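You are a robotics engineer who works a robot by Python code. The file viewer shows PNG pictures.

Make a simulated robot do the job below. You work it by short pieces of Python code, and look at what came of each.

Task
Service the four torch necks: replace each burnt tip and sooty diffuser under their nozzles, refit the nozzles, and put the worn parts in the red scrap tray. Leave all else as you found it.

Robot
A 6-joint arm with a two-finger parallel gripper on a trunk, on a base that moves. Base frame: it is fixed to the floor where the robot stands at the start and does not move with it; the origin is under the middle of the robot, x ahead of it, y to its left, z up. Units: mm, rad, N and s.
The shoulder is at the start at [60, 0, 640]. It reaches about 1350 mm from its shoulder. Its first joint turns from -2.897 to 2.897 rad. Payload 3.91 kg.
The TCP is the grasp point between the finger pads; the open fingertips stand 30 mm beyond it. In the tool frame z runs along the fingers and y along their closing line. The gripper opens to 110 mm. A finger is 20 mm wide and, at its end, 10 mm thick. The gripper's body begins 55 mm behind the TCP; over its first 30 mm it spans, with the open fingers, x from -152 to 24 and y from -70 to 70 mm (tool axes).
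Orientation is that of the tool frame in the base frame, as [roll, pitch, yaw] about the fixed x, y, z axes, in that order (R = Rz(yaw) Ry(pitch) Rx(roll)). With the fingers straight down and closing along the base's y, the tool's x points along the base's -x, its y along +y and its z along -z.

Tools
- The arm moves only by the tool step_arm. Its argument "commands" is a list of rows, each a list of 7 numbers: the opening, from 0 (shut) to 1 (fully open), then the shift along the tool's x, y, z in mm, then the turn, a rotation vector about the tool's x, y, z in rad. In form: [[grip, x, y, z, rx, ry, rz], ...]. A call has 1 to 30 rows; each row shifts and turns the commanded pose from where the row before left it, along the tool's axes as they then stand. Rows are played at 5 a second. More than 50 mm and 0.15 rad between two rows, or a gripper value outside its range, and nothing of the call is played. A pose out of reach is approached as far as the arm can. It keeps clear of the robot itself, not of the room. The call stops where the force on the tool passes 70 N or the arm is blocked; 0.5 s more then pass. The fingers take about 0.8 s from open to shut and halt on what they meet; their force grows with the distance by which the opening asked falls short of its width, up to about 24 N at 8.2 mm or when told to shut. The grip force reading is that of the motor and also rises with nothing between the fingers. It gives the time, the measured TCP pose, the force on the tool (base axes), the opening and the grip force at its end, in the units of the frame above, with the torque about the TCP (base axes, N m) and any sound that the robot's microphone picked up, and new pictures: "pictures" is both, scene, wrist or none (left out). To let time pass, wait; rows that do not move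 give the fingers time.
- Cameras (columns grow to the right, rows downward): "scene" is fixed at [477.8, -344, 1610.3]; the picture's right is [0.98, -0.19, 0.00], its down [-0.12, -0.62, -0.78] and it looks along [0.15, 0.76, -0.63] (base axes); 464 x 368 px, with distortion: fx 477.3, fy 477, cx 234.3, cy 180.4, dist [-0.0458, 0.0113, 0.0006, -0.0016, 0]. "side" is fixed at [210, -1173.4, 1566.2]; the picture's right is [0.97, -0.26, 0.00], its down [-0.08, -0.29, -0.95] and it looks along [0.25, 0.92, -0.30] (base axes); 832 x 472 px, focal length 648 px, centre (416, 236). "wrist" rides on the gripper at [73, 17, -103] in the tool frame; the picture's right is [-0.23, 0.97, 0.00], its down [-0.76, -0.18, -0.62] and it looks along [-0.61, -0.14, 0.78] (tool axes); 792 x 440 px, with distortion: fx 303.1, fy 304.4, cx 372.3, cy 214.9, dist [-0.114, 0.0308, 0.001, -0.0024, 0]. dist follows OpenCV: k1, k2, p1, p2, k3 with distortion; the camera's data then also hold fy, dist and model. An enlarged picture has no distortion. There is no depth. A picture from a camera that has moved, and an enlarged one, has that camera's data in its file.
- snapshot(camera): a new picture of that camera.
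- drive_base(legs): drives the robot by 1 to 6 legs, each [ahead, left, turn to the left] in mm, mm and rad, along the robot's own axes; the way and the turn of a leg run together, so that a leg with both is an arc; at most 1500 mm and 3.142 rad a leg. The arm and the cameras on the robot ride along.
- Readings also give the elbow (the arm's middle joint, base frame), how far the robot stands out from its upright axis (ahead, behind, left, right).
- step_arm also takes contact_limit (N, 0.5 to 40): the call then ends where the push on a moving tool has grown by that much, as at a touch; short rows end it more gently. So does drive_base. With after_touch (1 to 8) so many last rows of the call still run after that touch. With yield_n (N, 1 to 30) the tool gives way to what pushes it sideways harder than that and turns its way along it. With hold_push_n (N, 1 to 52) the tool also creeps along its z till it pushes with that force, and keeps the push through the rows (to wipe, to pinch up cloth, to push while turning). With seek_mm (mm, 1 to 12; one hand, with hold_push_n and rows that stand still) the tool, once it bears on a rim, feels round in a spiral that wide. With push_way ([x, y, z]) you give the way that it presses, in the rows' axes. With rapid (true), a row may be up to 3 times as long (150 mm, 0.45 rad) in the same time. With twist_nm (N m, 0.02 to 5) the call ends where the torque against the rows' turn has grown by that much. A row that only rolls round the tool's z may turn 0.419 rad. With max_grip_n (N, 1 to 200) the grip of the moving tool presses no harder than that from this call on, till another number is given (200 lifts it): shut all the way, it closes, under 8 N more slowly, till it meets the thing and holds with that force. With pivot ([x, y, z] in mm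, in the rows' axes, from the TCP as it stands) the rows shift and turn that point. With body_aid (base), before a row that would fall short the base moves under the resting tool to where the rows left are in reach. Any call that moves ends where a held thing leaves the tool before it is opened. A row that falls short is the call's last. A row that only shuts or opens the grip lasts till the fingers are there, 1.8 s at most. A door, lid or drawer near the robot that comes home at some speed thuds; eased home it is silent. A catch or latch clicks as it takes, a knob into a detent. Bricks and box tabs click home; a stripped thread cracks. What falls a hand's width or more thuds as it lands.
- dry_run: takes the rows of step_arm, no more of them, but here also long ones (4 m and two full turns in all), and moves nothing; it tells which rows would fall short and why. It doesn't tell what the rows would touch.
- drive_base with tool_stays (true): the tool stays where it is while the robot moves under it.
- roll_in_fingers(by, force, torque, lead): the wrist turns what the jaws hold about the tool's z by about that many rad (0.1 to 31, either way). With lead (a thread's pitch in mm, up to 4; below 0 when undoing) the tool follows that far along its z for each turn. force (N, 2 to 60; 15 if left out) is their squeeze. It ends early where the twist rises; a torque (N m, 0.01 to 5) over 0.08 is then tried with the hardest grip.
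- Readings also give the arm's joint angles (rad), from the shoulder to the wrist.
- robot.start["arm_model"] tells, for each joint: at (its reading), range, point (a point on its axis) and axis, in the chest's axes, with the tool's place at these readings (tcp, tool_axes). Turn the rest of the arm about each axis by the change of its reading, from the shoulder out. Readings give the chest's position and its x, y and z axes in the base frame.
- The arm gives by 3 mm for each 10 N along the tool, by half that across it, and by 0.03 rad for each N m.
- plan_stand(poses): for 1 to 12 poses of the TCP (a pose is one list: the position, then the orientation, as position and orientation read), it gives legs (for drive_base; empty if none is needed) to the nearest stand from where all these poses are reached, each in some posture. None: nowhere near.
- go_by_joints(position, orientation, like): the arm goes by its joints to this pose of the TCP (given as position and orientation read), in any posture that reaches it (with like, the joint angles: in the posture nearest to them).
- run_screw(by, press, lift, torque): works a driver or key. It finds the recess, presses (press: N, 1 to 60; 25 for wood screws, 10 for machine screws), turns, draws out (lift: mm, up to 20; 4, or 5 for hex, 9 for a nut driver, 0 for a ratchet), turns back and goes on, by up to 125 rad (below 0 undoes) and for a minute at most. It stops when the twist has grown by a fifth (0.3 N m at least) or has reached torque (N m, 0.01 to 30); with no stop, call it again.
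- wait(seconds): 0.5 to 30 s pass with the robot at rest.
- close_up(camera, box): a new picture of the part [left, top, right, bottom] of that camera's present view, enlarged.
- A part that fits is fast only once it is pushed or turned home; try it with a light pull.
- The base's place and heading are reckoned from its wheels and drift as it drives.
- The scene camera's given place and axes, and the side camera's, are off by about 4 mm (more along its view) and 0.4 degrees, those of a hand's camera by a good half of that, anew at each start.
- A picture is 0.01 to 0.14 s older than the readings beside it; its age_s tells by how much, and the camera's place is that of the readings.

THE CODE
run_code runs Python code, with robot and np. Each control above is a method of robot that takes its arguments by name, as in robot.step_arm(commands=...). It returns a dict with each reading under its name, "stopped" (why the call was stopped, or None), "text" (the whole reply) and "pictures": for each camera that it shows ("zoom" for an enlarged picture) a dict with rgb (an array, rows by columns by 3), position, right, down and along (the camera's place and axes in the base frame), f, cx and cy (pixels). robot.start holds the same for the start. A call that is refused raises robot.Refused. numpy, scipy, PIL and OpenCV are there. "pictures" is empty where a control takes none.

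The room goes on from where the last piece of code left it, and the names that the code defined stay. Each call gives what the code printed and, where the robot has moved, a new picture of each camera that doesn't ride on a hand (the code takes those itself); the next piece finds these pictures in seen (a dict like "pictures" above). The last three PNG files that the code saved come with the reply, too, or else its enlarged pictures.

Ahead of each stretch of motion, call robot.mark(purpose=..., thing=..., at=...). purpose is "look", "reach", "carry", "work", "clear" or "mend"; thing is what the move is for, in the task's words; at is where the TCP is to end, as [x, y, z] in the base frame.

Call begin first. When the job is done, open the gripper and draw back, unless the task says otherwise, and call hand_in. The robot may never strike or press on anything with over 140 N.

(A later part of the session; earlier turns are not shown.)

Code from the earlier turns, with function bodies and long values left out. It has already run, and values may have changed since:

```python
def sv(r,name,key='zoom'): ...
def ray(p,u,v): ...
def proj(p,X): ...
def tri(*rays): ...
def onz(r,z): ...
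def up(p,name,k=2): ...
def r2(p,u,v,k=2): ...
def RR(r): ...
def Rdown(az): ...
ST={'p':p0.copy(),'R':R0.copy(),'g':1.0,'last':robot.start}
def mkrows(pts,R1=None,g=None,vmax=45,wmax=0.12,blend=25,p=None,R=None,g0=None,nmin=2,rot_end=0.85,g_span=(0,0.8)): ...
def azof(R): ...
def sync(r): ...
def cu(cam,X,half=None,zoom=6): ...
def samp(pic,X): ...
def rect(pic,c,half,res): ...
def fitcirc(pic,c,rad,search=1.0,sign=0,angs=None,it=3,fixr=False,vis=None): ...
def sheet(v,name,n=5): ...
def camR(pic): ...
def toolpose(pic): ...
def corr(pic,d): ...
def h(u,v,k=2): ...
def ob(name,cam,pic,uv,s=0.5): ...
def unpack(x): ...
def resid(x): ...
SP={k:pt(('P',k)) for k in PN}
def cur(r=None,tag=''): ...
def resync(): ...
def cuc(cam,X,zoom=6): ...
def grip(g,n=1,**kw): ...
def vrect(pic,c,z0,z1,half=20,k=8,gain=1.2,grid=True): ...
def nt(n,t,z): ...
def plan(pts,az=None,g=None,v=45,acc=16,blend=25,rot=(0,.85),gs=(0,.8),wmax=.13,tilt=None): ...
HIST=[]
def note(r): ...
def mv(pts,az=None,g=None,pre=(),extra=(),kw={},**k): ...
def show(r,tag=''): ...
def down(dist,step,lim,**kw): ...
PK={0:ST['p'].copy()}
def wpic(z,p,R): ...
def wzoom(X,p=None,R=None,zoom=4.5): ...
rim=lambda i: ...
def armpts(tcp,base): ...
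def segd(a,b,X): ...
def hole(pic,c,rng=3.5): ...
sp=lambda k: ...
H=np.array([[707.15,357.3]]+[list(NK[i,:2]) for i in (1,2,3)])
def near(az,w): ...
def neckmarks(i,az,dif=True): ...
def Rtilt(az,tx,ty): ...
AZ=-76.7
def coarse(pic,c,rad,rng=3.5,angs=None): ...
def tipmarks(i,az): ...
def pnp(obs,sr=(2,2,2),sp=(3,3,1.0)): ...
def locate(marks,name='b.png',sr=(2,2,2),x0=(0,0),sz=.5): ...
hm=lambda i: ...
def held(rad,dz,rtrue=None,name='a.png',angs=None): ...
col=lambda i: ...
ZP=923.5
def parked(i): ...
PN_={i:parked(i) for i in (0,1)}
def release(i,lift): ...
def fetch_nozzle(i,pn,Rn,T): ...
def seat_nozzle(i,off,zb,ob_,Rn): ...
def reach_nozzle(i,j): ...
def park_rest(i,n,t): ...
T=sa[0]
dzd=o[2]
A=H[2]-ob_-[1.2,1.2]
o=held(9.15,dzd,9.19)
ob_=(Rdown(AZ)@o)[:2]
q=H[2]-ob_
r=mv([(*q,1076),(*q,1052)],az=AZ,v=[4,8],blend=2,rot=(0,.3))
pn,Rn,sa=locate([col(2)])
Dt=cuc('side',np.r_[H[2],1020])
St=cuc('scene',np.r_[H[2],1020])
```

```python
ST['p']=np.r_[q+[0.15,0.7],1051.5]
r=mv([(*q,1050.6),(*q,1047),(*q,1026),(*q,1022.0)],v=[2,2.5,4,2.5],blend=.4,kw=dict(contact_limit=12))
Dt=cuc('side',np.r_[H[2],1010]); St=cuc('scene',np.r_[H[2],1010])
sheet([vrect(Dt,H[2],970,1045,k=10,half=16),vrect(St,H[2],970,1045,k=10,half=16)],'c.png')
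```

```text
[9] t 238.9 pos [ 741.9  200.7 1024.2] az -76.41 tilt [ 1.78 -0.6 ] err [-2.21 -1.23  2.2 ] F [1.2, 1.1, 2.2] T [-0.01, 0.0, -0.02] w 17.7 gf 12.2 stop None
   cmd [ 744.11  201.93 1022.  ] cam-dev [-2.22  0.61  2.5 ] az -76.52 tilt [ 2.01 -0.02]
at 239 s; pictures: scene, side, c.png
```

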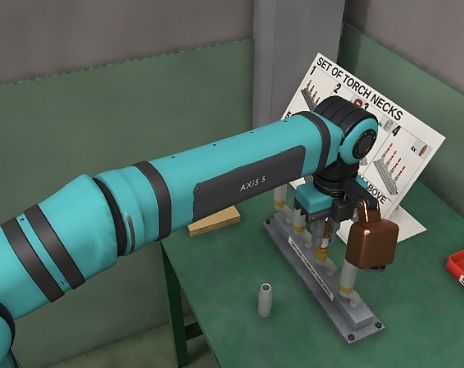

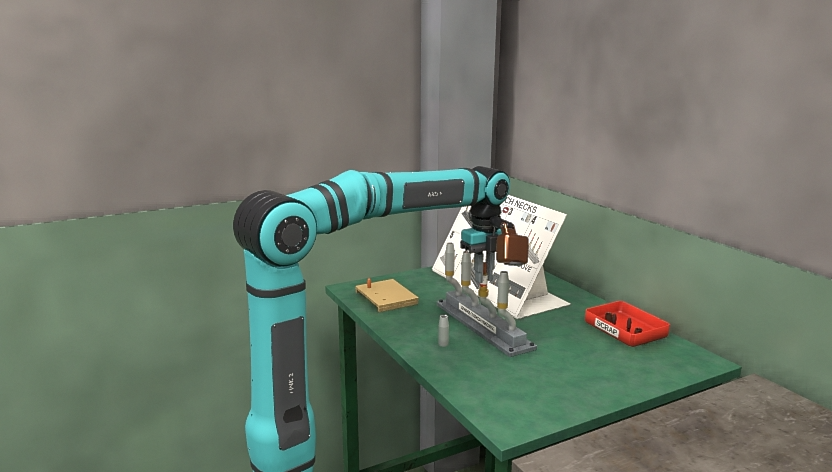

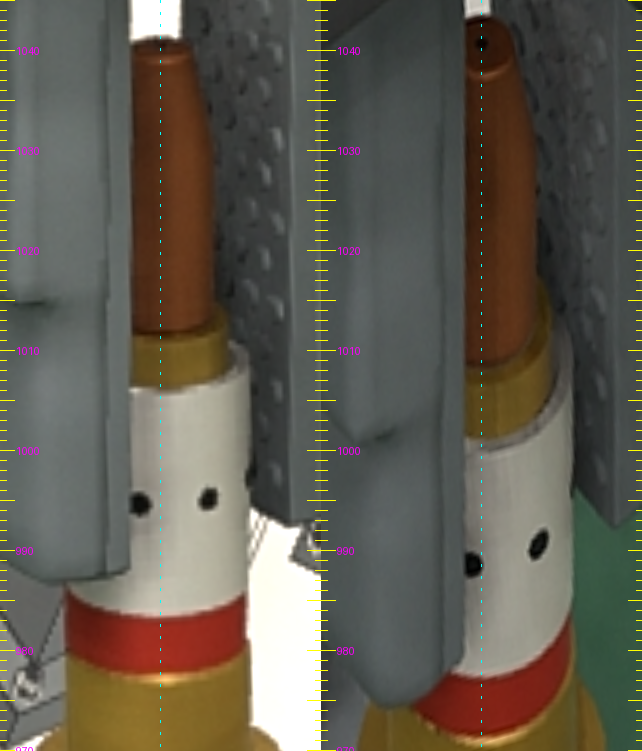

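```python
ST['p']=np.r_[q-[.15,.15],1022.8]; ST['R']=Rtilt(-76.5,1,-.3)
robot.mark(purpose='clear',thing='new diffuser on torch neck 3',at=[*map(float,H[2]),1095])
r=grip(32/110)
def goto_parked(i,j):
    PN_[i]=parked(i); T=PN_[i]
    robot.mark(purpose='reach',thing='nozzle of torch neck %d'%(i+1),at=[*map(float,T[:2]),896])
    r=mv([(*H[j],1102),(*T[:2],1102),(*T[:2],975),(*T[:2],962)],az=AZ,g=42/110,gs=(.2,.8),v=[30,46,40,10],blend=[24,60,3])
    return locate([(T,9.,None)])
pn,Rn,sa=goto_parked(2,2)
assert np.linalg.norm(pn-ST['p'])<3.3
pn,Rn,ob_=fetch_nozzle(2,pn,Rn,sa[0])
```

```text
grip t 239.5 pos [ 741.7  200.6 1023.8] az -76.41 tilt [-0.34 -1.11] err [-2.26 -1.18  1.  ] F [0.3, 0.2, -0.6] T [-0.02, 0.04, -0.04] w 32.6 gf 0.1 stop None
    ['mean force: [0.36, 0.06, 0.97]']
parked 2 [635.63 174.48 923.5 ] [-0.92 -1.68  0.  ] 6.987543022771263 0.04491932043385011
[13] t 242.7 pos [632.1 174.5 960.4] az -76.52 tilt [ 2.25 -2.55] err [-3.53  0.02 -1.6 ] F [0.6, -0.1, 0.6] T [-0.03, -0.01, -0.03] w 42.6 gf 0.0 stop None
   cmd [635.63 174.48 962.  ] cam-dev [-4.11  1.22  0.14] az -76.51 tilt [ 3.07 -0.52]
  mark [1.65 1.23 0.  ] r 8.93 res 0.014
  offset [-1.65 -1.21 -1.01] dzprior -1.03 tilt [ 1.75 -1.04] cost 0.5 resid [[0.0, 0.0]]
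[6] t 244.5 pos [634.9 177.8 898.7] az -76.70 tilt [-1.78  0.61] err [-0.73  3.32  2.4 ] F [0.4, -0.1, 0.0] T [0.0, -0.03, 0.03] w 24.7 gf 23.7 stop None
   cmd [635.63 174.48 896.3 ] cam-dev [-1.12  3.27  1.9 ] az -76.61 tilt [-1.55  0.04]
  held (tool frame) [ -0.3    0.06 -25.23] r 8.77 res 0.016
[15] t 247.9 pos [ 740.9  202.6 1068.6] az -76.70 tilt [-2.75  0.38] err [-1.93  2.03  1.6 ] F [-0.2, -0.5, -0.8] T [0.0, -0.02, 0.0] w 24.7 gf 23.7 stop None
   cmd [ 742.83  200.57 1067.  ] cam-dev [-1.84  1.78  0.63] az -76.66 tilt [-1.06  0.97]
  held (tool frame) [ -0.31   0.07 -25.21] r 8.76 res 0.023
  mark [-0.53 -1.77  0.  ] r 12.48 res 0.022
  offset [0.52 1.75 0.8 ] dzprior 0.81 tilt [-1.25  0.52] cost 0.4 resid [[-0.0, -0.01]]
nozzle off [-0.77  0.54]
at 248 s; pictures: scene, side, a.png, b.png, c.png
```

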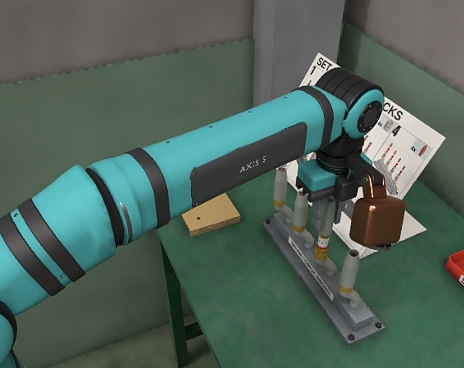

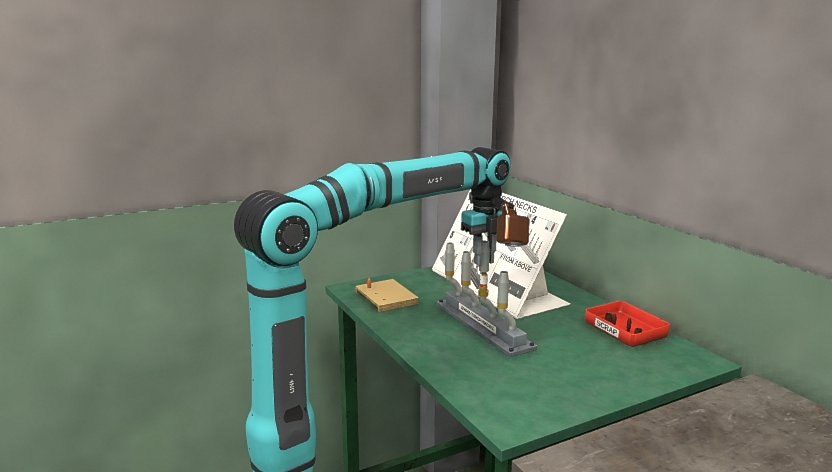

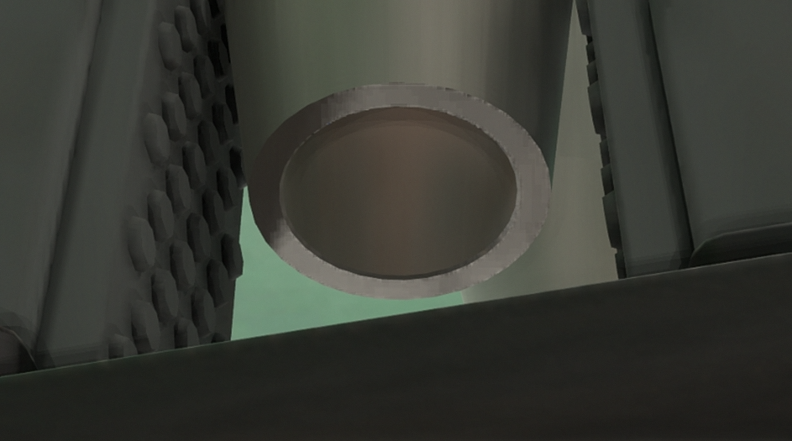

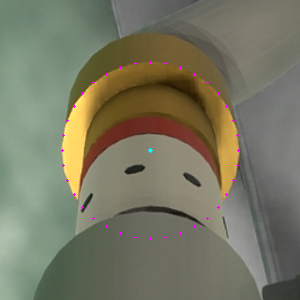

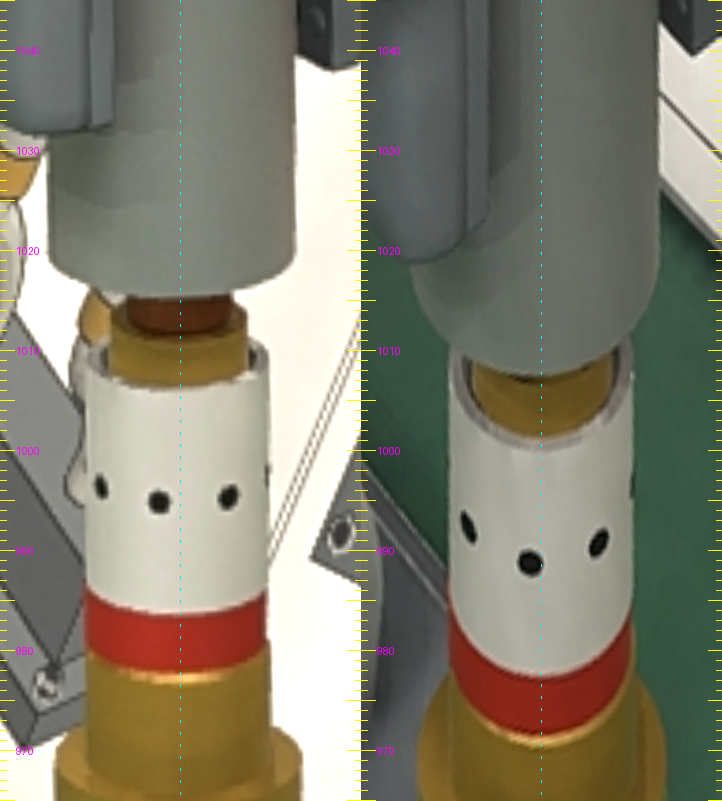

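```python
r=seat_nozzle(2,[-0.7,0.2],1066.0,ob_,Rn)
```

```text
[10] t 250.5 pos [ 741.1  203.  1026.6] az -76.64 tilt [-1.78  5.74] err [-3.02  1.23  2.6 ] F [0.9, 3.2, 1.4] T [0.17, -0.01, -0.01] w 24.7 gf 24.0 stop None
   cmd [ 744.12  201.77 1024.  ] cam-dev [-2.31  0.24  2.69] az -76.73 tilt [-0.98  5.45]
down t 252.8 pos [ 741.5  202.5 1016.8] az -76.70 tilt [-2.01  1.58] err [-2.62  0.73 10.8 ] F [0.3, 0.8, 17.8] T [0.02, 0.01, -0.02] w 24.7 gf 23.9 stop None
    ['heard: snap']
   cmd [ 744.12  201.77 1006.  ] cam-dev [-2.09  0.51  9.23] az -76.64 tilt [1.   2.25]
at 253 s; pictures: scene, side, c.png
```

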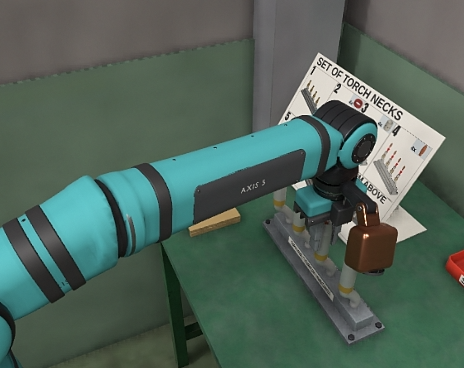

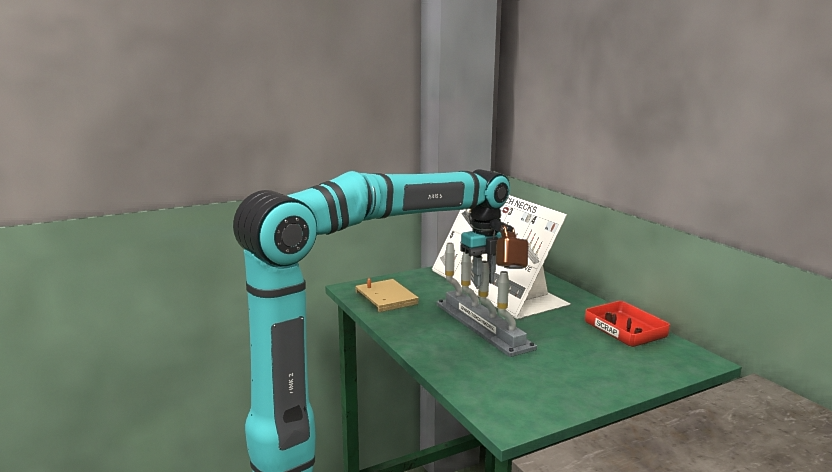

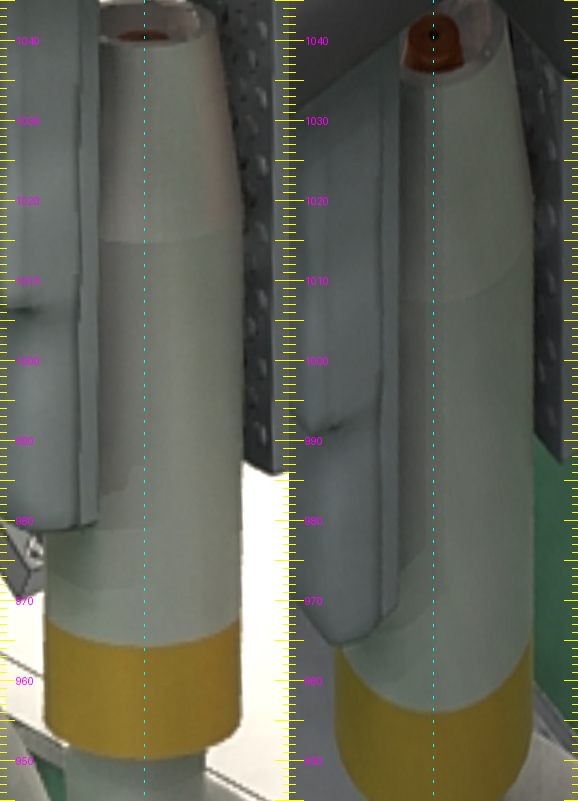

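```python
r=release(2,6.5)
ST['p'][2]=(HIST[-1]['rd'][2]+HIST[-1]['cam'][2])/2-.3; ST['R']=Rtilt(-76.65,-.5,1.5)
pn,Rn,sa=reach_nozzle(3,2)
```

```text
t 253.7 pos [ 741.7  199.9 1014.1] az -76.70 tilt [-3.5  -0.83] err [-2.42 -1.87  1.6 ] F [0.2, 0.1, 0.5] T [-0.02, 0.02, 0.02] w 41.6 gf 0.1 stop None
   cmd [ 744.12  201.77 1012.5 ] cam-dev [-2.85 -0.77  2.41] az -76.76 tilt [-0.97  2.53]
[12] t 256.7 pos [ 759.3  123.2 1016.6] az -76.70 tilt [-3.96  1.12] err [-3.46 -0.46 -0.4 ] F [0.3, 0.6, 0.4] T [-0.01, 0.02, 0.0] w 41.6 gf 0.1 stop None
   cmd [ 762.76  123.66 1017.  ] cam-dev [-0.67 -0.07  1.1 ] az -76.65 tilt [0.73 1.33]
  mark [0.07 0.21 0.  ] r 9.05 res 0.021
  mark [0.02 0.27 0.  ] r 12.59 res 0.023
  offset [-0.06 -0.28 -0.01] dzprior 0.05 tilt [-0.78  0.66] cost 0.1 resid [[0.01, -0.01], [-0.03, 0.02]]
at 257 s; pictures: scene, side, b.png
```

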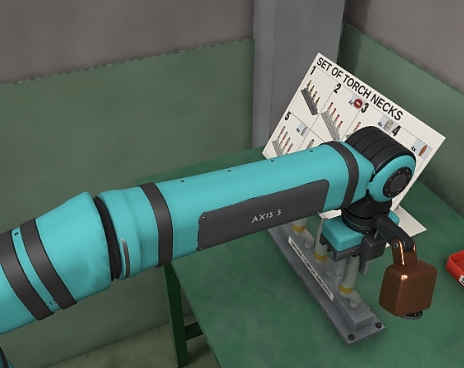

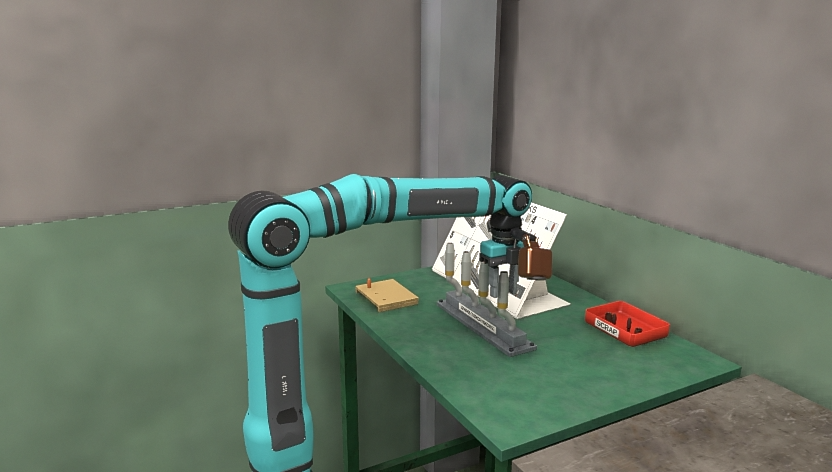

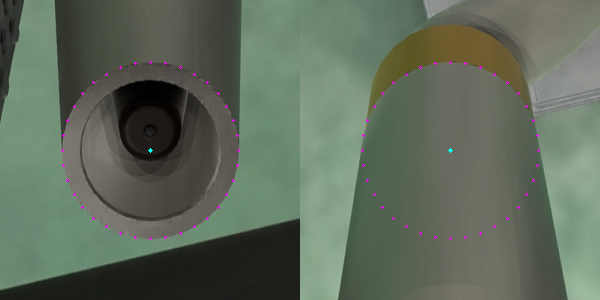

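```python
ST['p'],ST['R']=pn,Rn
r=mv([(*H[3],1015.3)],az=AZ,g=32/110,v=3,extra=[[0,0,0,0,0,0,0]])
robot.mark(purpose='carry',thing='nozzle of torch neck 4',at=list(map(float,nt(660,-40,896))))
r=mv([(*H[3],1024),(*H[3],1122),nt(660,-40,1122),nt(660,-40,901.5)],v=[4,24,45,42],blend=[2,22,70])
r=park_rest(3,660,-40)
robot.mark(purpose='reach',thing='burnt tip of torch neck 4',at=[*map(float,H[3]),1047.5])
a=ST['p']
r=mv([(a[0],a[1],1108),(*H[3],1108),(*H[3],1079)],g=24/110,gs=(.35,.9),v=[42,45,14],blend=[70,24])
pn,Rn,sa=locate([col(3)])
Dt=cuc('side',np.r_[H[3],1010]); St=cuc('scene',np.r_[H[3],1010])
sheet([vrect(Dt,H[3],965,1045,k=10,half=18),vrect(St,H[3],965,1045,k=10,half=18)],'c.png')
up(wzoom(np.r_[H[3],1015],zoom=4.5),'a.png',1)
```

```text
[2] t 257.4 pos [ 759.4  122.9 1016.3] az -76.70 tilt [-1.55 -0.37] err [-3.36 -0.76  1.  ] F [1.6, -2.1, 3.3] T [-0.02, -0.03, -0.06] w 24.8 gf 24.2 stop None
   cmd [ 762.76  123.66 1015.3 ] cam-dev [-0.63 -0.35  2.55] az -76.67 tilt [1.42 0.61]
[17] t 262.0 pos [649.8 115.4 901.5] az -76.70 tilt [-3.5  -0.83] err [-1.7   2.49  0.  ] F [-0.2, -0.4, -0.6] T [-0.05, 0.0, -0.02] w 24.8 gf 24.4 stop None
    ['heard: pop']
   cmd [651.5  112.91 901.5 ] cam-dev [-1.89  1.45  1.6 ] az -76.73 tilt [-1.85  0.04]
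down t 263.4 pos [649.8 115.2 897.8] az -76.70 tilt [-3.5  -0.83] err [-1.7   2.29  5.3 ] F [-0.3, -0.4, 0.7] T [-0.02, -0.02, 0.04] w 24.8 gf 23.9 stop stopped in row 5: the force on the tool changed by as much as was asked; the commanded pose now lies on the row's line, as far along as the tool got
    ["stopped in row 5: the force on the tool changed by as much as was asked; the commanded pose now lies on the row's line, as far along as the tool got"]
   cmd [651.5  112.91 892.5 ] cam-dev [-0.97  1.81  4.68] az -76.66 tilt [0.26 1.61]
grip t 264.1 pos [649.4 114.7 897.7] az -76.70 tilt [-2.52 -0.6 ] err [-2.1   1.79  1.7 ] F [0.9, -0.3, 0.2] T [-0.01, -0.02, 0.0] w 39.6 gf 0.2 stop None
    ['mean force: [0.11, -0.28, 0.28]']
[12] t 267.1 pos [ 759.9  124.3 1078.7] az -76.70 tilt [ 0.81 -0.84] err [-2.86  0.64 -0.3 ] F [-0.2, 0.6, 0.3] T [0.02, 0.01, -0.01] w 23.7 gf 0.1 stop None
   cmd [ 762.76  123.66 1079.  ] cam-dev [-1.8   1.19  1.57] az -76.76 tilt [ 2.73 -0.95]
  mark [-0.2  -0.15  0.  ] r 12.53 res 0.034
  offset [0.2  0.15 0.33] dzprior 0.34 tilt [ 1.19 -0.59] cost 0.0 resid [[-0.0, -0.0]]
at 267 s; pictures: scene, side, b.png, c.png, a.png
```

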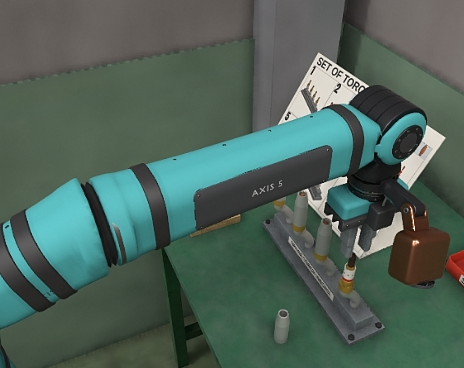

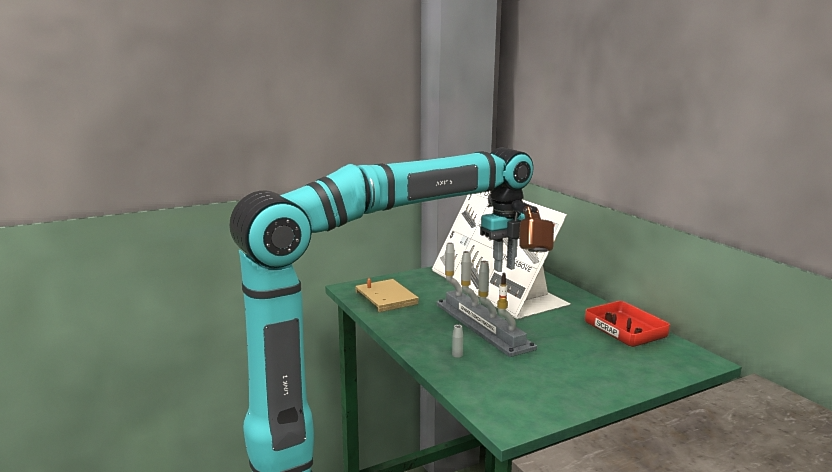

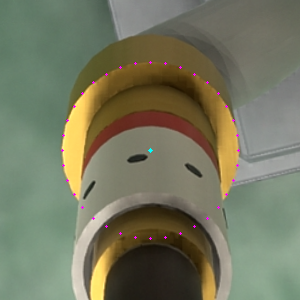

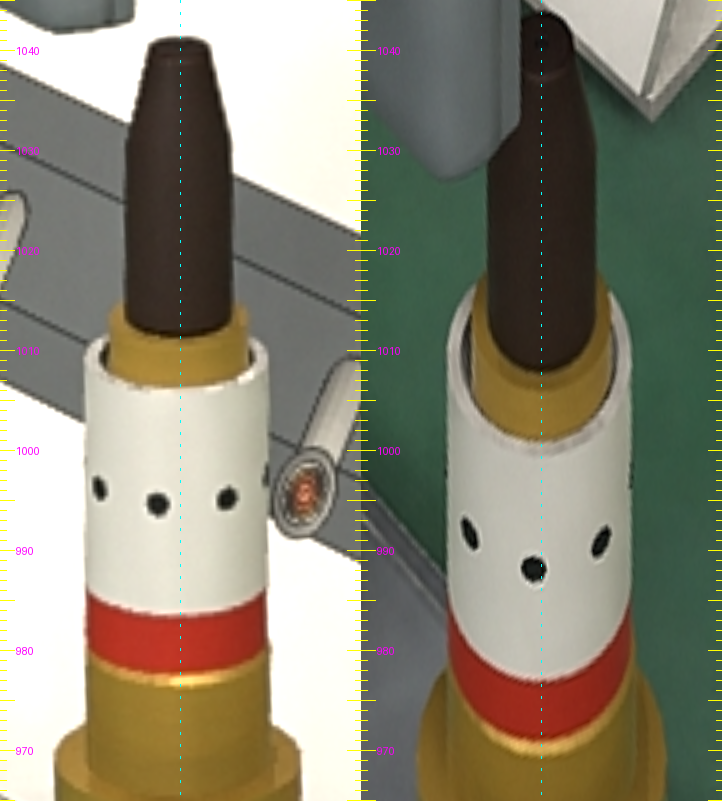

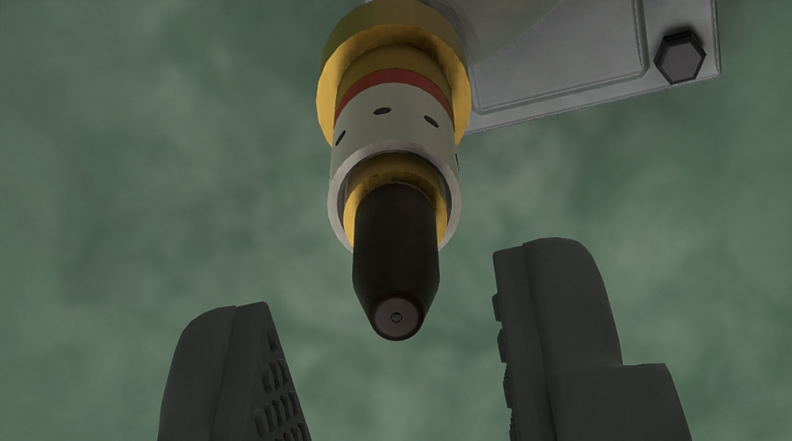

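```python
Dt=cuc('side',nt(1100,-120,880)); up(Dt,'a.png',2)
for n_,t_,z_ in [(1088,-100,888),(1100,-138,888),(1100,-172,874),(1096,-68,874),(1108,-119,852)]: print(proj(Dt,nt(n_,t_,z_))[0]*2+.5)
```

```text
[733.72 413.05]
[911.08 469.34]
[1029.14  594.75]
[646.61 411.  ]
[854.24 584.88]
at 267 s; pictures: a.png
```

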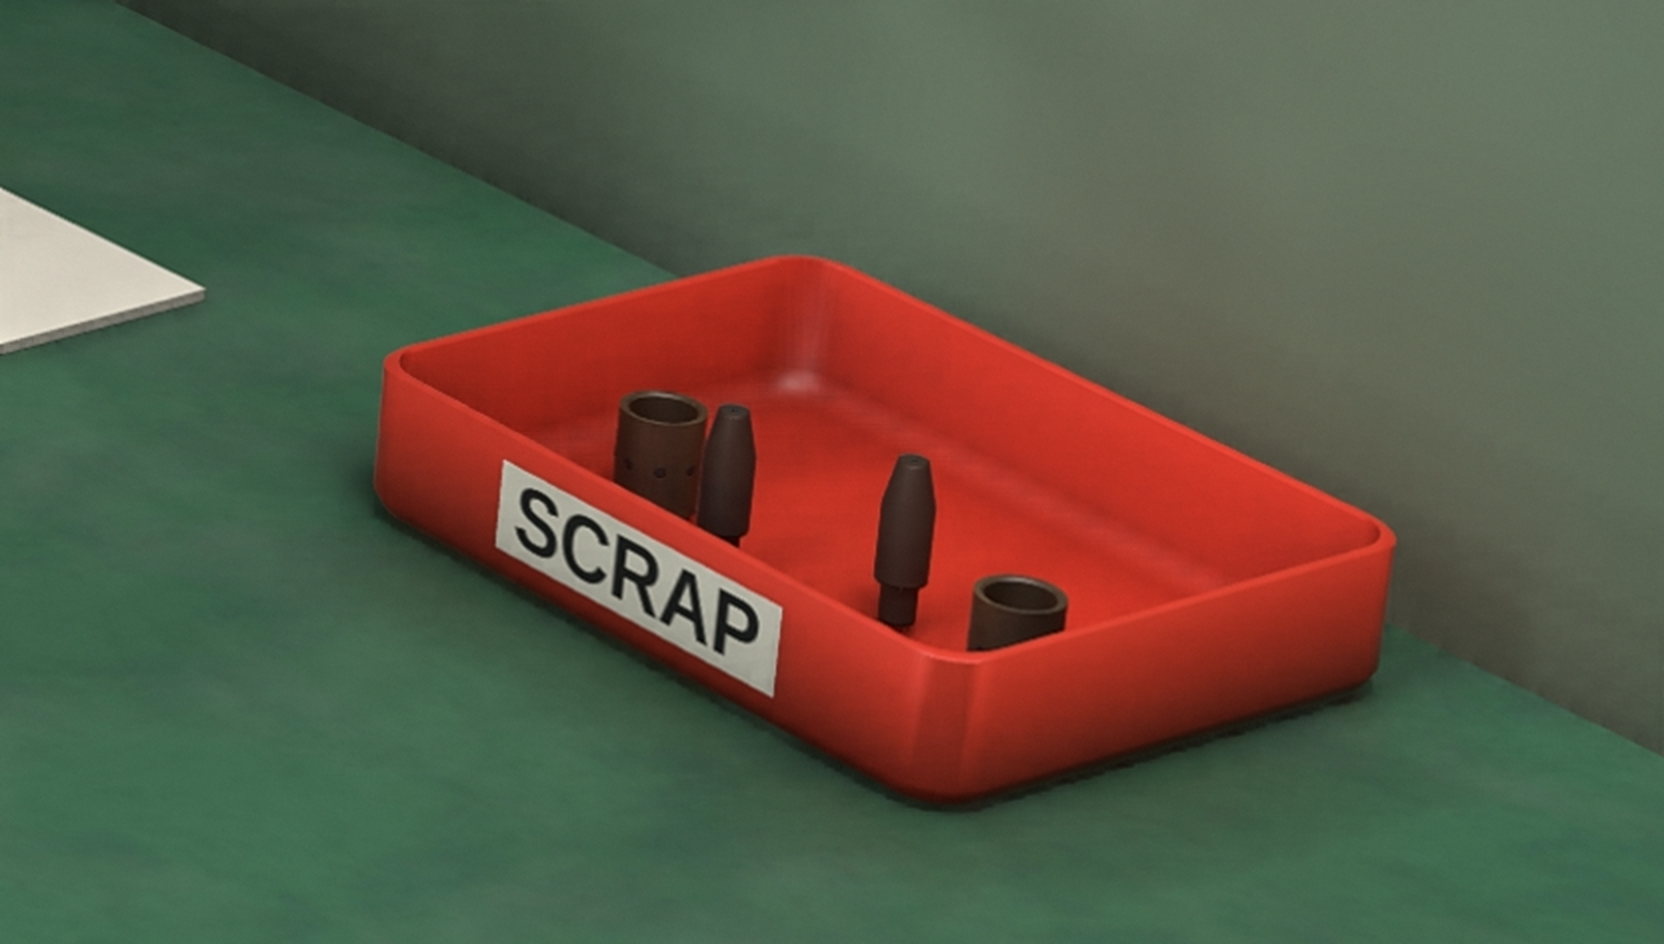

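```python
ST['p'],ST['R']=pn,Rn
r=mv([(*H[3],1070),(*H[3],1047.5)],az=AZ,v=[12,12],blend=4,g=19/110,extra=[[0,0,0,0,0,0,0]])
robot.mark(purpose='carry',thing='burnt tip of torch neck 4',at=list(map(float,nt(1110,-116,902))))
r=mv([(*H[3],1060),(*H[3],1105),nt(1110,-116,1090),nt(1110,-116,925),nt(1110,-116,902)],v=[6,35,46,40,12],blend=[2,22,90,3],kw=dict(pictures='wrist'))
up(r['pictures']['wrist'],'a.png',1)
assert not r['stopped'] and r['gripper_width']>8
robot.mark(purpose='clear',thing='burnt tip in the scrap tray',at=list(map(float,nt(1110,-116,1000))))
r=grip(17/110)
T=SP['tipA']
robot.mark(purpose='reach',thing='new tip',at=[*map(float,T[:2]),904])
r=mv([nt(1110,-116,1112),nt(870,20,1112),(*T[:2],1112),(*T[:2],954),(*T[:2],939)],g=24/110,gs=(.3,.8),v=[45,48,48,42,10],blend=[80,80,80,3],kw=dict(pictures='wrist'))
up(r['pictures']['wrist'],'c.png',1)
pn,Rn,sa=locate([sp('tipA')])
```

```text
[5] t 268.8 pos [ 761.   124.9 1046.5] az -76.75 tilt [-2.58 -4.72] err [-1.76  1.24 -1.  ] F [-0.8, -0.7, 0.4] T [0.0, 0.0, 0.01] w 9.8 gf 24.1 stop None
   cmd [ 762.76  123.66 1047.5 ] cam-dev [-1.12  1.4   1.09] az -76.82 tilt [-1.49 -3.8 ]
[19] t 273.7 pos [1103.8  142.   902.5] az -76.75 tilt [-2.58 -4.72] err [-3.11 -0.47  0.5 ] F [-0.6, 0.5, 0.2] T [0.0, 0.01, 0.01] w 9.7 gf 24.1 stop None
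   cmd [1106.91  142.47  902.  ] cam-dev [-2.67  0.15  0.17] az -76.75 tilt [-1.37 -2.24]
grip t 274.2 pos [1104.1  140.6  902.6] az -76.81 tilt [-0.79  5.98] err [-2.81 -1.87  0.6 ] F [0.2, -0.2, 0.5] T [0.0, 0.0, -0.01] w 17.6 gf 0.1 stop None
    ['mean force: [-0.36, -0.18, -0.02]']
[27] t 280.0 pos [520.7 530.2 939.4] az -76.75 tilt [-2.52 -0.59] err [-1.53  1.82  0.4 ] F [0.2, 0.3, 0.6] T [0.02, 0.0, -0.03] w 23.6 gf 0.0 stop None
   cmd [522.23 528.38 939.  ] cam-dev [ 0.05  1.34 -0.18] az -76.80 tilt [-1.39 -0.31]
  mark [-1.01 -0.01  0.  ] r 0.68 res 0.012
  offset [ 1.    0.01 -0.19] dzprior -0.19 tilt [-1.28 -0.3 ] cost 0.1 resid [[-0.0, -0.0]]
at 280 s; pictures: scene, side, a.png, c.png, b.png
```

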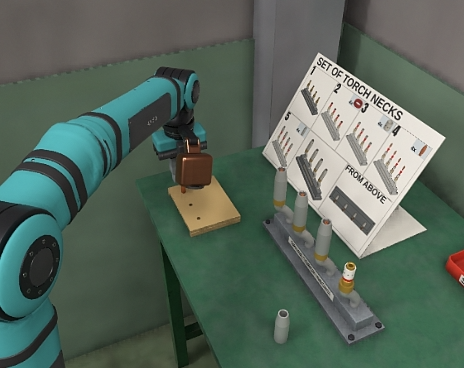

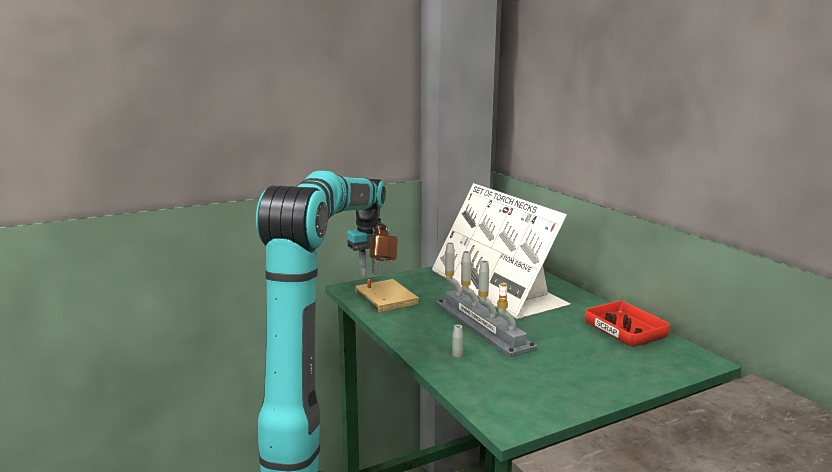

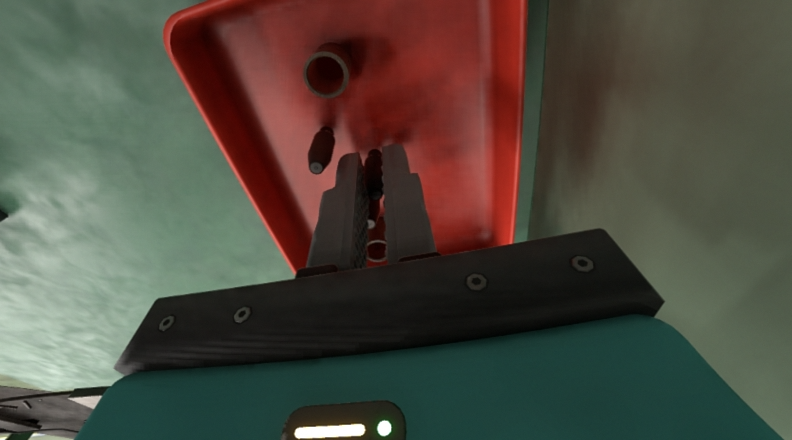

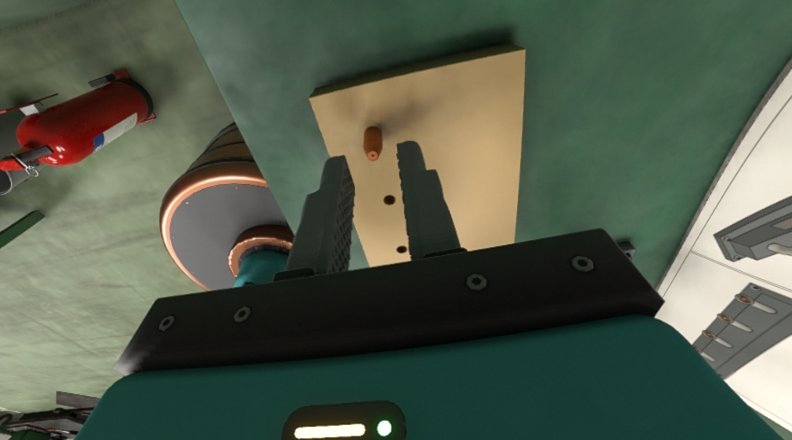

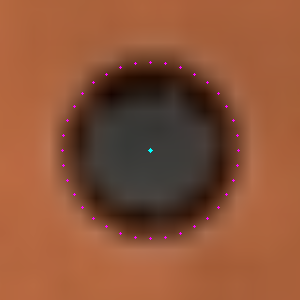

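```python
ST['p'],ST['R']=pn,Rn; T=sa[0]
r=mv([(*T[:2],928),(*T[:2],904.3)],az=AZ,v=[10,12],blend=4,g=19/110,extra=[[0,0,0,0,0,0,0]])
dzt=((HIST[-1]['rd'][2]+HIST[-1]['cam'][2])/2-.3+904.3)/2-897.09; print(dzt)
o=held(.65,dzt); ob_=(Rdown(AZ)@o)[:2]
robot.mark(purpose='carry',thing='new tip',at=[*map(float,H[3]),1048])
A=H[3]-ob_-[0.5,0.5]
r=mv([(*T[:2],917),(*T[:2],1114),(*A,1114),(*A,1077),(*A,1063)],v=[7,42,46,25,8],blend=[1,70,28,2])
o=held(.65,dzt); ob_=(Rdown(AZ)@o)[:2]
pn,Rn,sa=locate([col(3)]); print('tip off',pn[:2]+ob_-H[3],pn)
Dt=cuc('side',np.r_[H[3],1020]); St=cuc('scene',np.r_[H[3],1020])
sheet([vrect(Dt,H[3],995,1050,k=12,half=16),vrect(St,H[3],995,1050,k=12,half=16)],'c.png')
```

```text
[5] t 281.7 pos [517.7 530.5 905.4] az -76.75 tilt [3.27 1.8 ] err [-4.52  2.12  1.1 ] F [1.9, -1.2, -0.2] T [-0.04, -0.06, -0.01] w 9.5 gf 24.0 stop None
   cmd [522.22 528.38 904.3 ] cam-dev [-2.58  1.16  0.74] az -76.83 tilt [4.52 0.86]
7.519156682504786
  held (tool frame) [0.48 0.3  7.52] r 0.67 res 0.014
[23] t 286.7 pos [ 757.6  120.9 1064.3] az -76.75 tilt [1.09 2.31] err [-4.48 -1.72  1.3 ] F [0.7, 0.0, -0.7] T [0.01, -0.03, -0.01] w 9.5 gf 23.9 stop None
   cmd [ 762.08  122.62 1063.  ] cam-dev [-3.6  -0.85  0.54] az -76.83 tilt [2.02 2.11]
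  held (tool frame) [0.51 0.23 7.52] r 0.67 res 0.016
  mark [1.34 1.31 0.  ] r 12.57 res 0.018
  offset [-1.33 -1.29  0.63] dzprior 0.62 tilt [0.98 1.42] cost 0.4 resid [[0.01, 0.01]]
tip off [-1.9  -1.78] [ 760.75  121.33 1063.63]
at 287 s; pictures: scene, side, a.png, b.png, c.png
```

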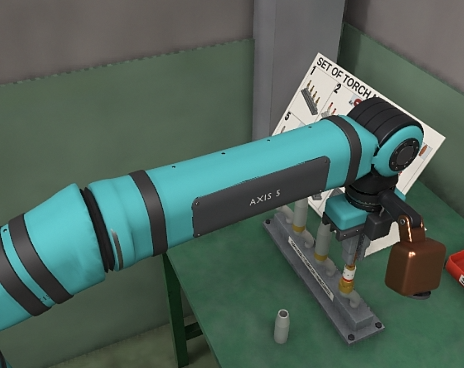

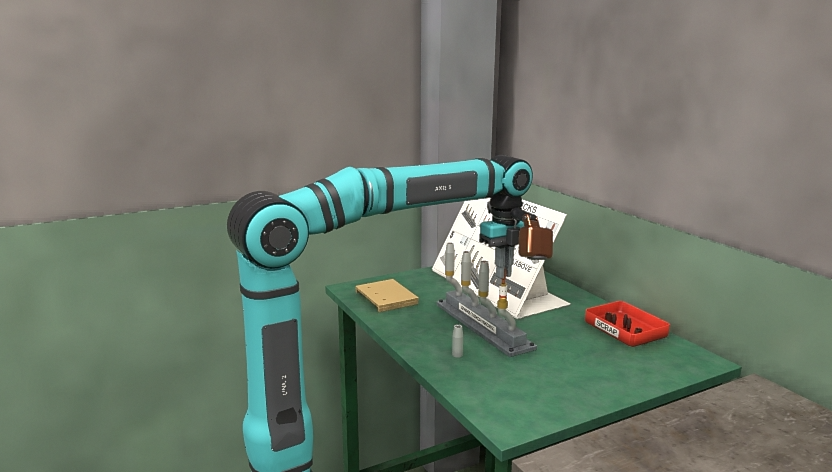

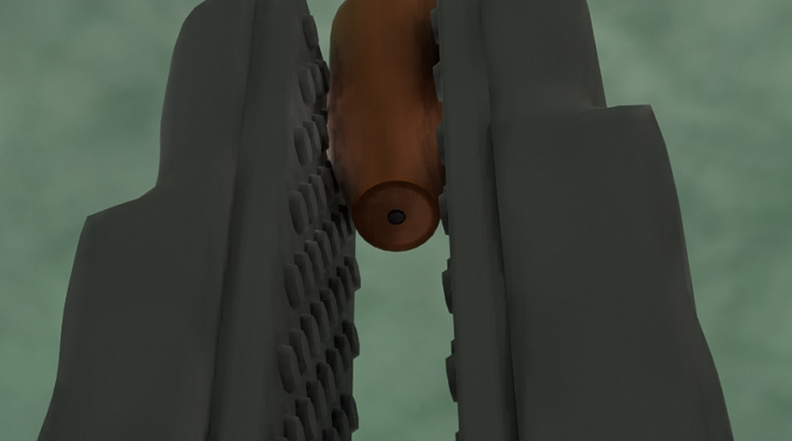

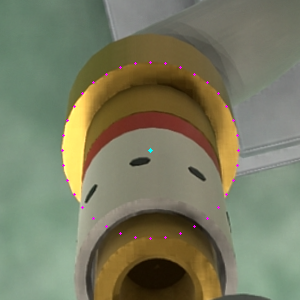

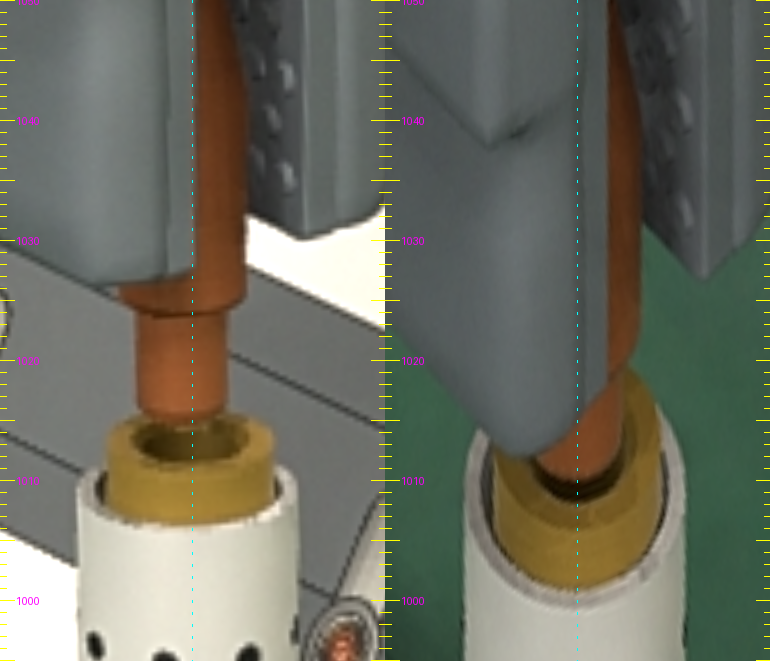

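```python
q=H[3]-ob_
ST['p']=np.r_[q+[-1.55,-1.8],1063.0]; ST['R']=Rtilt(-76.75,1,1.4)
r=mv([(*q,1061)],az=AZ,v=2)
pn,Rn,sa=locate([col(3)]); print('tip off',pn[:2]+ob_-H[3],pn)
Dt=cuc('side',np.r_[H[3],1020]); St=cuc('scene',np.r_[H[3],1020])
sheet([vrect(Dt,H[3],995,1050,k=12,half=16),vrect(St,H[3],995,1050,k=12,half=16)],'c.png')
```

```text
[2] t 287.3 pos [ 759.5  124.6 1061. ] az -76.75 tilt [1.32 1.34] err [-3.15  1.5   0.  ] F [0.0, 1.1, 0.1] T [-0.02, 0.01, -0.02] w 9.5 gf 24.0 stop None
   cmd [ 762.65  123.1  1061.  ] cam-dev [-2.32  1.28 -1.15] az -76.73 tilt [3.14 3.31]
  mark [ 0.36 -0.37  0.  ] r 12.45 res 0.019
  offset [-0.36  0.36 -0.88] dzprior -0.87 tilt [1.47 1.56] cost 0.0 resid [[0.0, -0.0]]
tip off [-0.36  0.36] [ 762.3   123.47 1060.12]
at 287 s; pictures: scene, side, b.png, c.png
```

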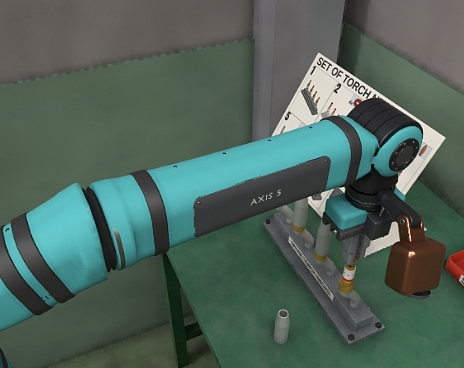

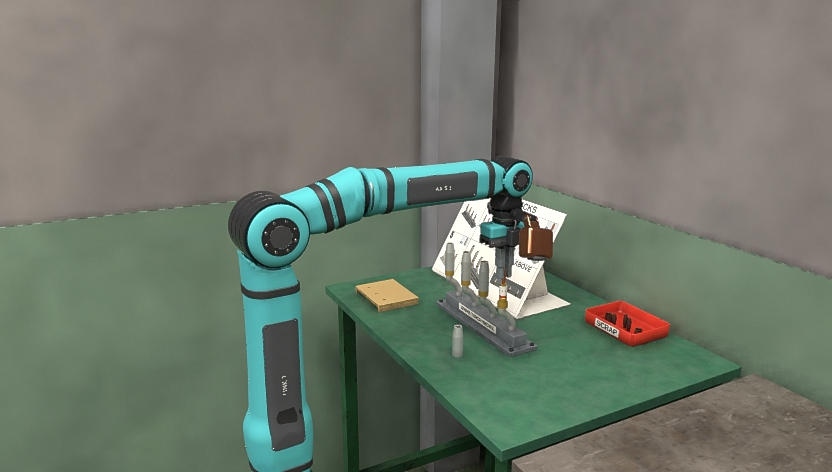

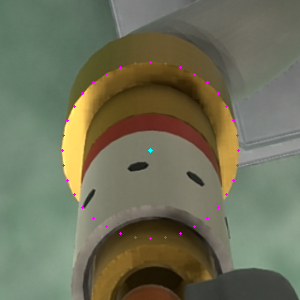

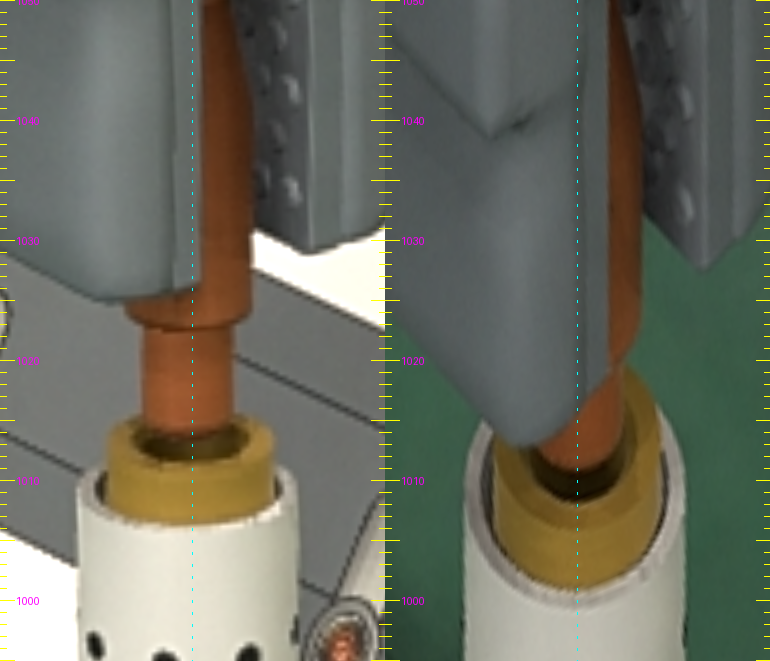

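```python
ST['p']=np.r_[q+[-0.2,0.15],1060.0]
r=mv([(*q,1059.2),(*q,1049.0)],v=[2,2.5],blend=.4,kw=dict(contact_limit=10))
Dt=cuc('side',np.r_[H[3],1020]); St=cuc('scene',np.r_[H[3],1020])
sheet([vrect(Dt,H[3],995,1050,k=12,half=16),vrect(St,H[3],995,1050,k=12,half=16)],'c.png')
```

```text
[5] t 288.6 pos [ 761.2  123.3 1050.6] az -76.75 tilt [0.86 3.29] err [-1.45  0.2   1.6 ] F [-1.7, 1.7, 0.8] T [0.06, 0.05, 0.0] w 9.5 gf 24.3 stop None
   cmd [ 762.65  123.1  1049.  ] cam-dev [-1.03  0.21  1.54] az -76.76 tilt [1.46 3.53]
at 289 s; pictures: scene, side, c.png
```

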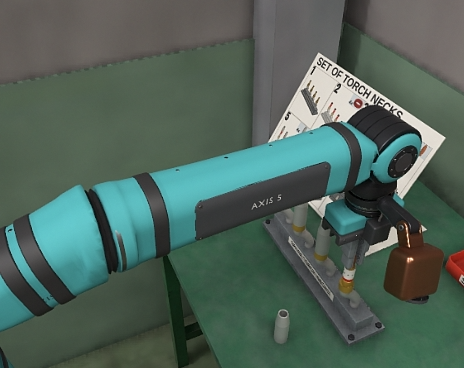

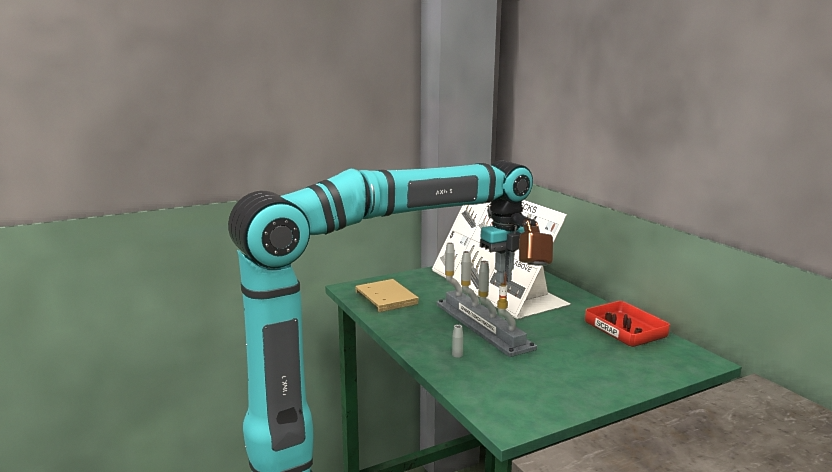

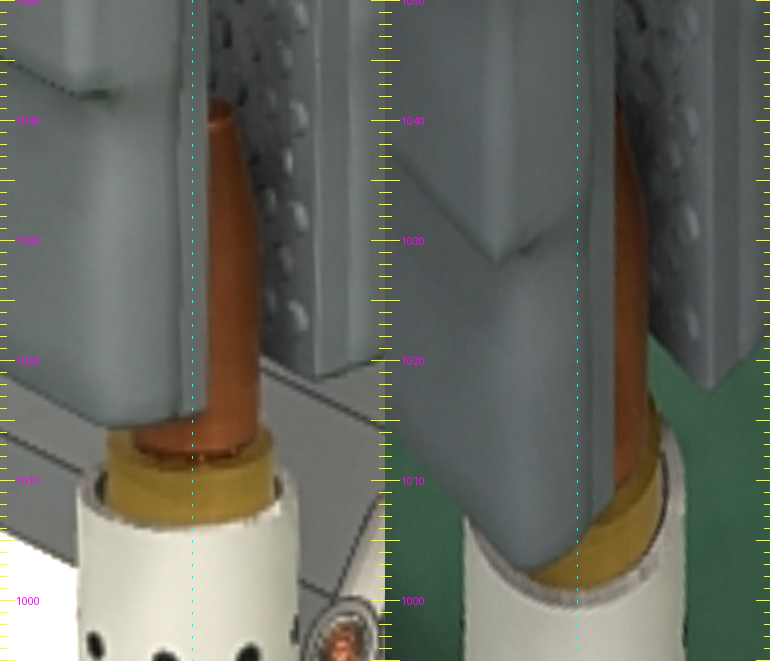

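```python
ST['p']=np.r_[q+[.3,-.3],1049.6]; ST['R']=Rtilt(-76.75,.7,2)
robot.mark(purpose='clear',thing='new tip on torch neck 4',at=[*map(float,H[3]),1095])
r=grip(24/110)
def parked(i):
    X=np.r_[PK[i][:2],ZP]; z=cuc('scene',X); c=coarse(z,X,9.); c,rr,res=fitcirc(z,c,7.,search=.6,sign=1); print('parked',i,c,c-X,rr,res); assert abs(rr-7)<.15 and res<.12; return c
pn,Rn,sa=goto_parked(3,3)
Dt=cuc('side',np.r_[H[3],1010]); St=cuc('scene',np.r_[H[3],1010])
sheet([vrect(Dt,H[3],965,1045,k=10,half=18),vrect(St,H[3],965,1045,k=10,half=18)],'c.png')
```

```text
grip t 289.4 pos [ 760.7  124.8 1050.1] az -76.75 tilt [-1.26  2.78] err [-2.25  2.    0.5 ] F [0.0, -0.5, -0.2] T [0.0, 0.02, 0.01] w 23.5 gf 0.0 stop None
    ['mean force: [-0.55, 0.72, 0.1]']
parked 3 [651.45 114.32 923.5 ] [-0.05  1.41  0.  ] 6.995094608692186 0.040600292199681184
[12] t 292.9 pos [648.3 116.  960.4] az -76.75 tilt [-1.04  1.81] err [-3.15  1.68 -1.6 ] F [0.1, -0.5, 0.0] T [-0.01, 0.0, 0.0] w 41.6 gf 0.2 stop None
   cmd [651.45 114.32 962.  ] cam-dev [-1.88  0.46  0.11] az -76.74 tilt [-2.11  1.25]
  mark [0.18 0.96 0.  ] r 8.91 res 0.013
  offset [-0.18 -0.95 -1.03] dzprior -1.05 tilt [-1.05  1.  ] cost 0.1 resid [[0.0, 0.0]]
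at 293 s; pictures: scene, side, b.png, c.png
```

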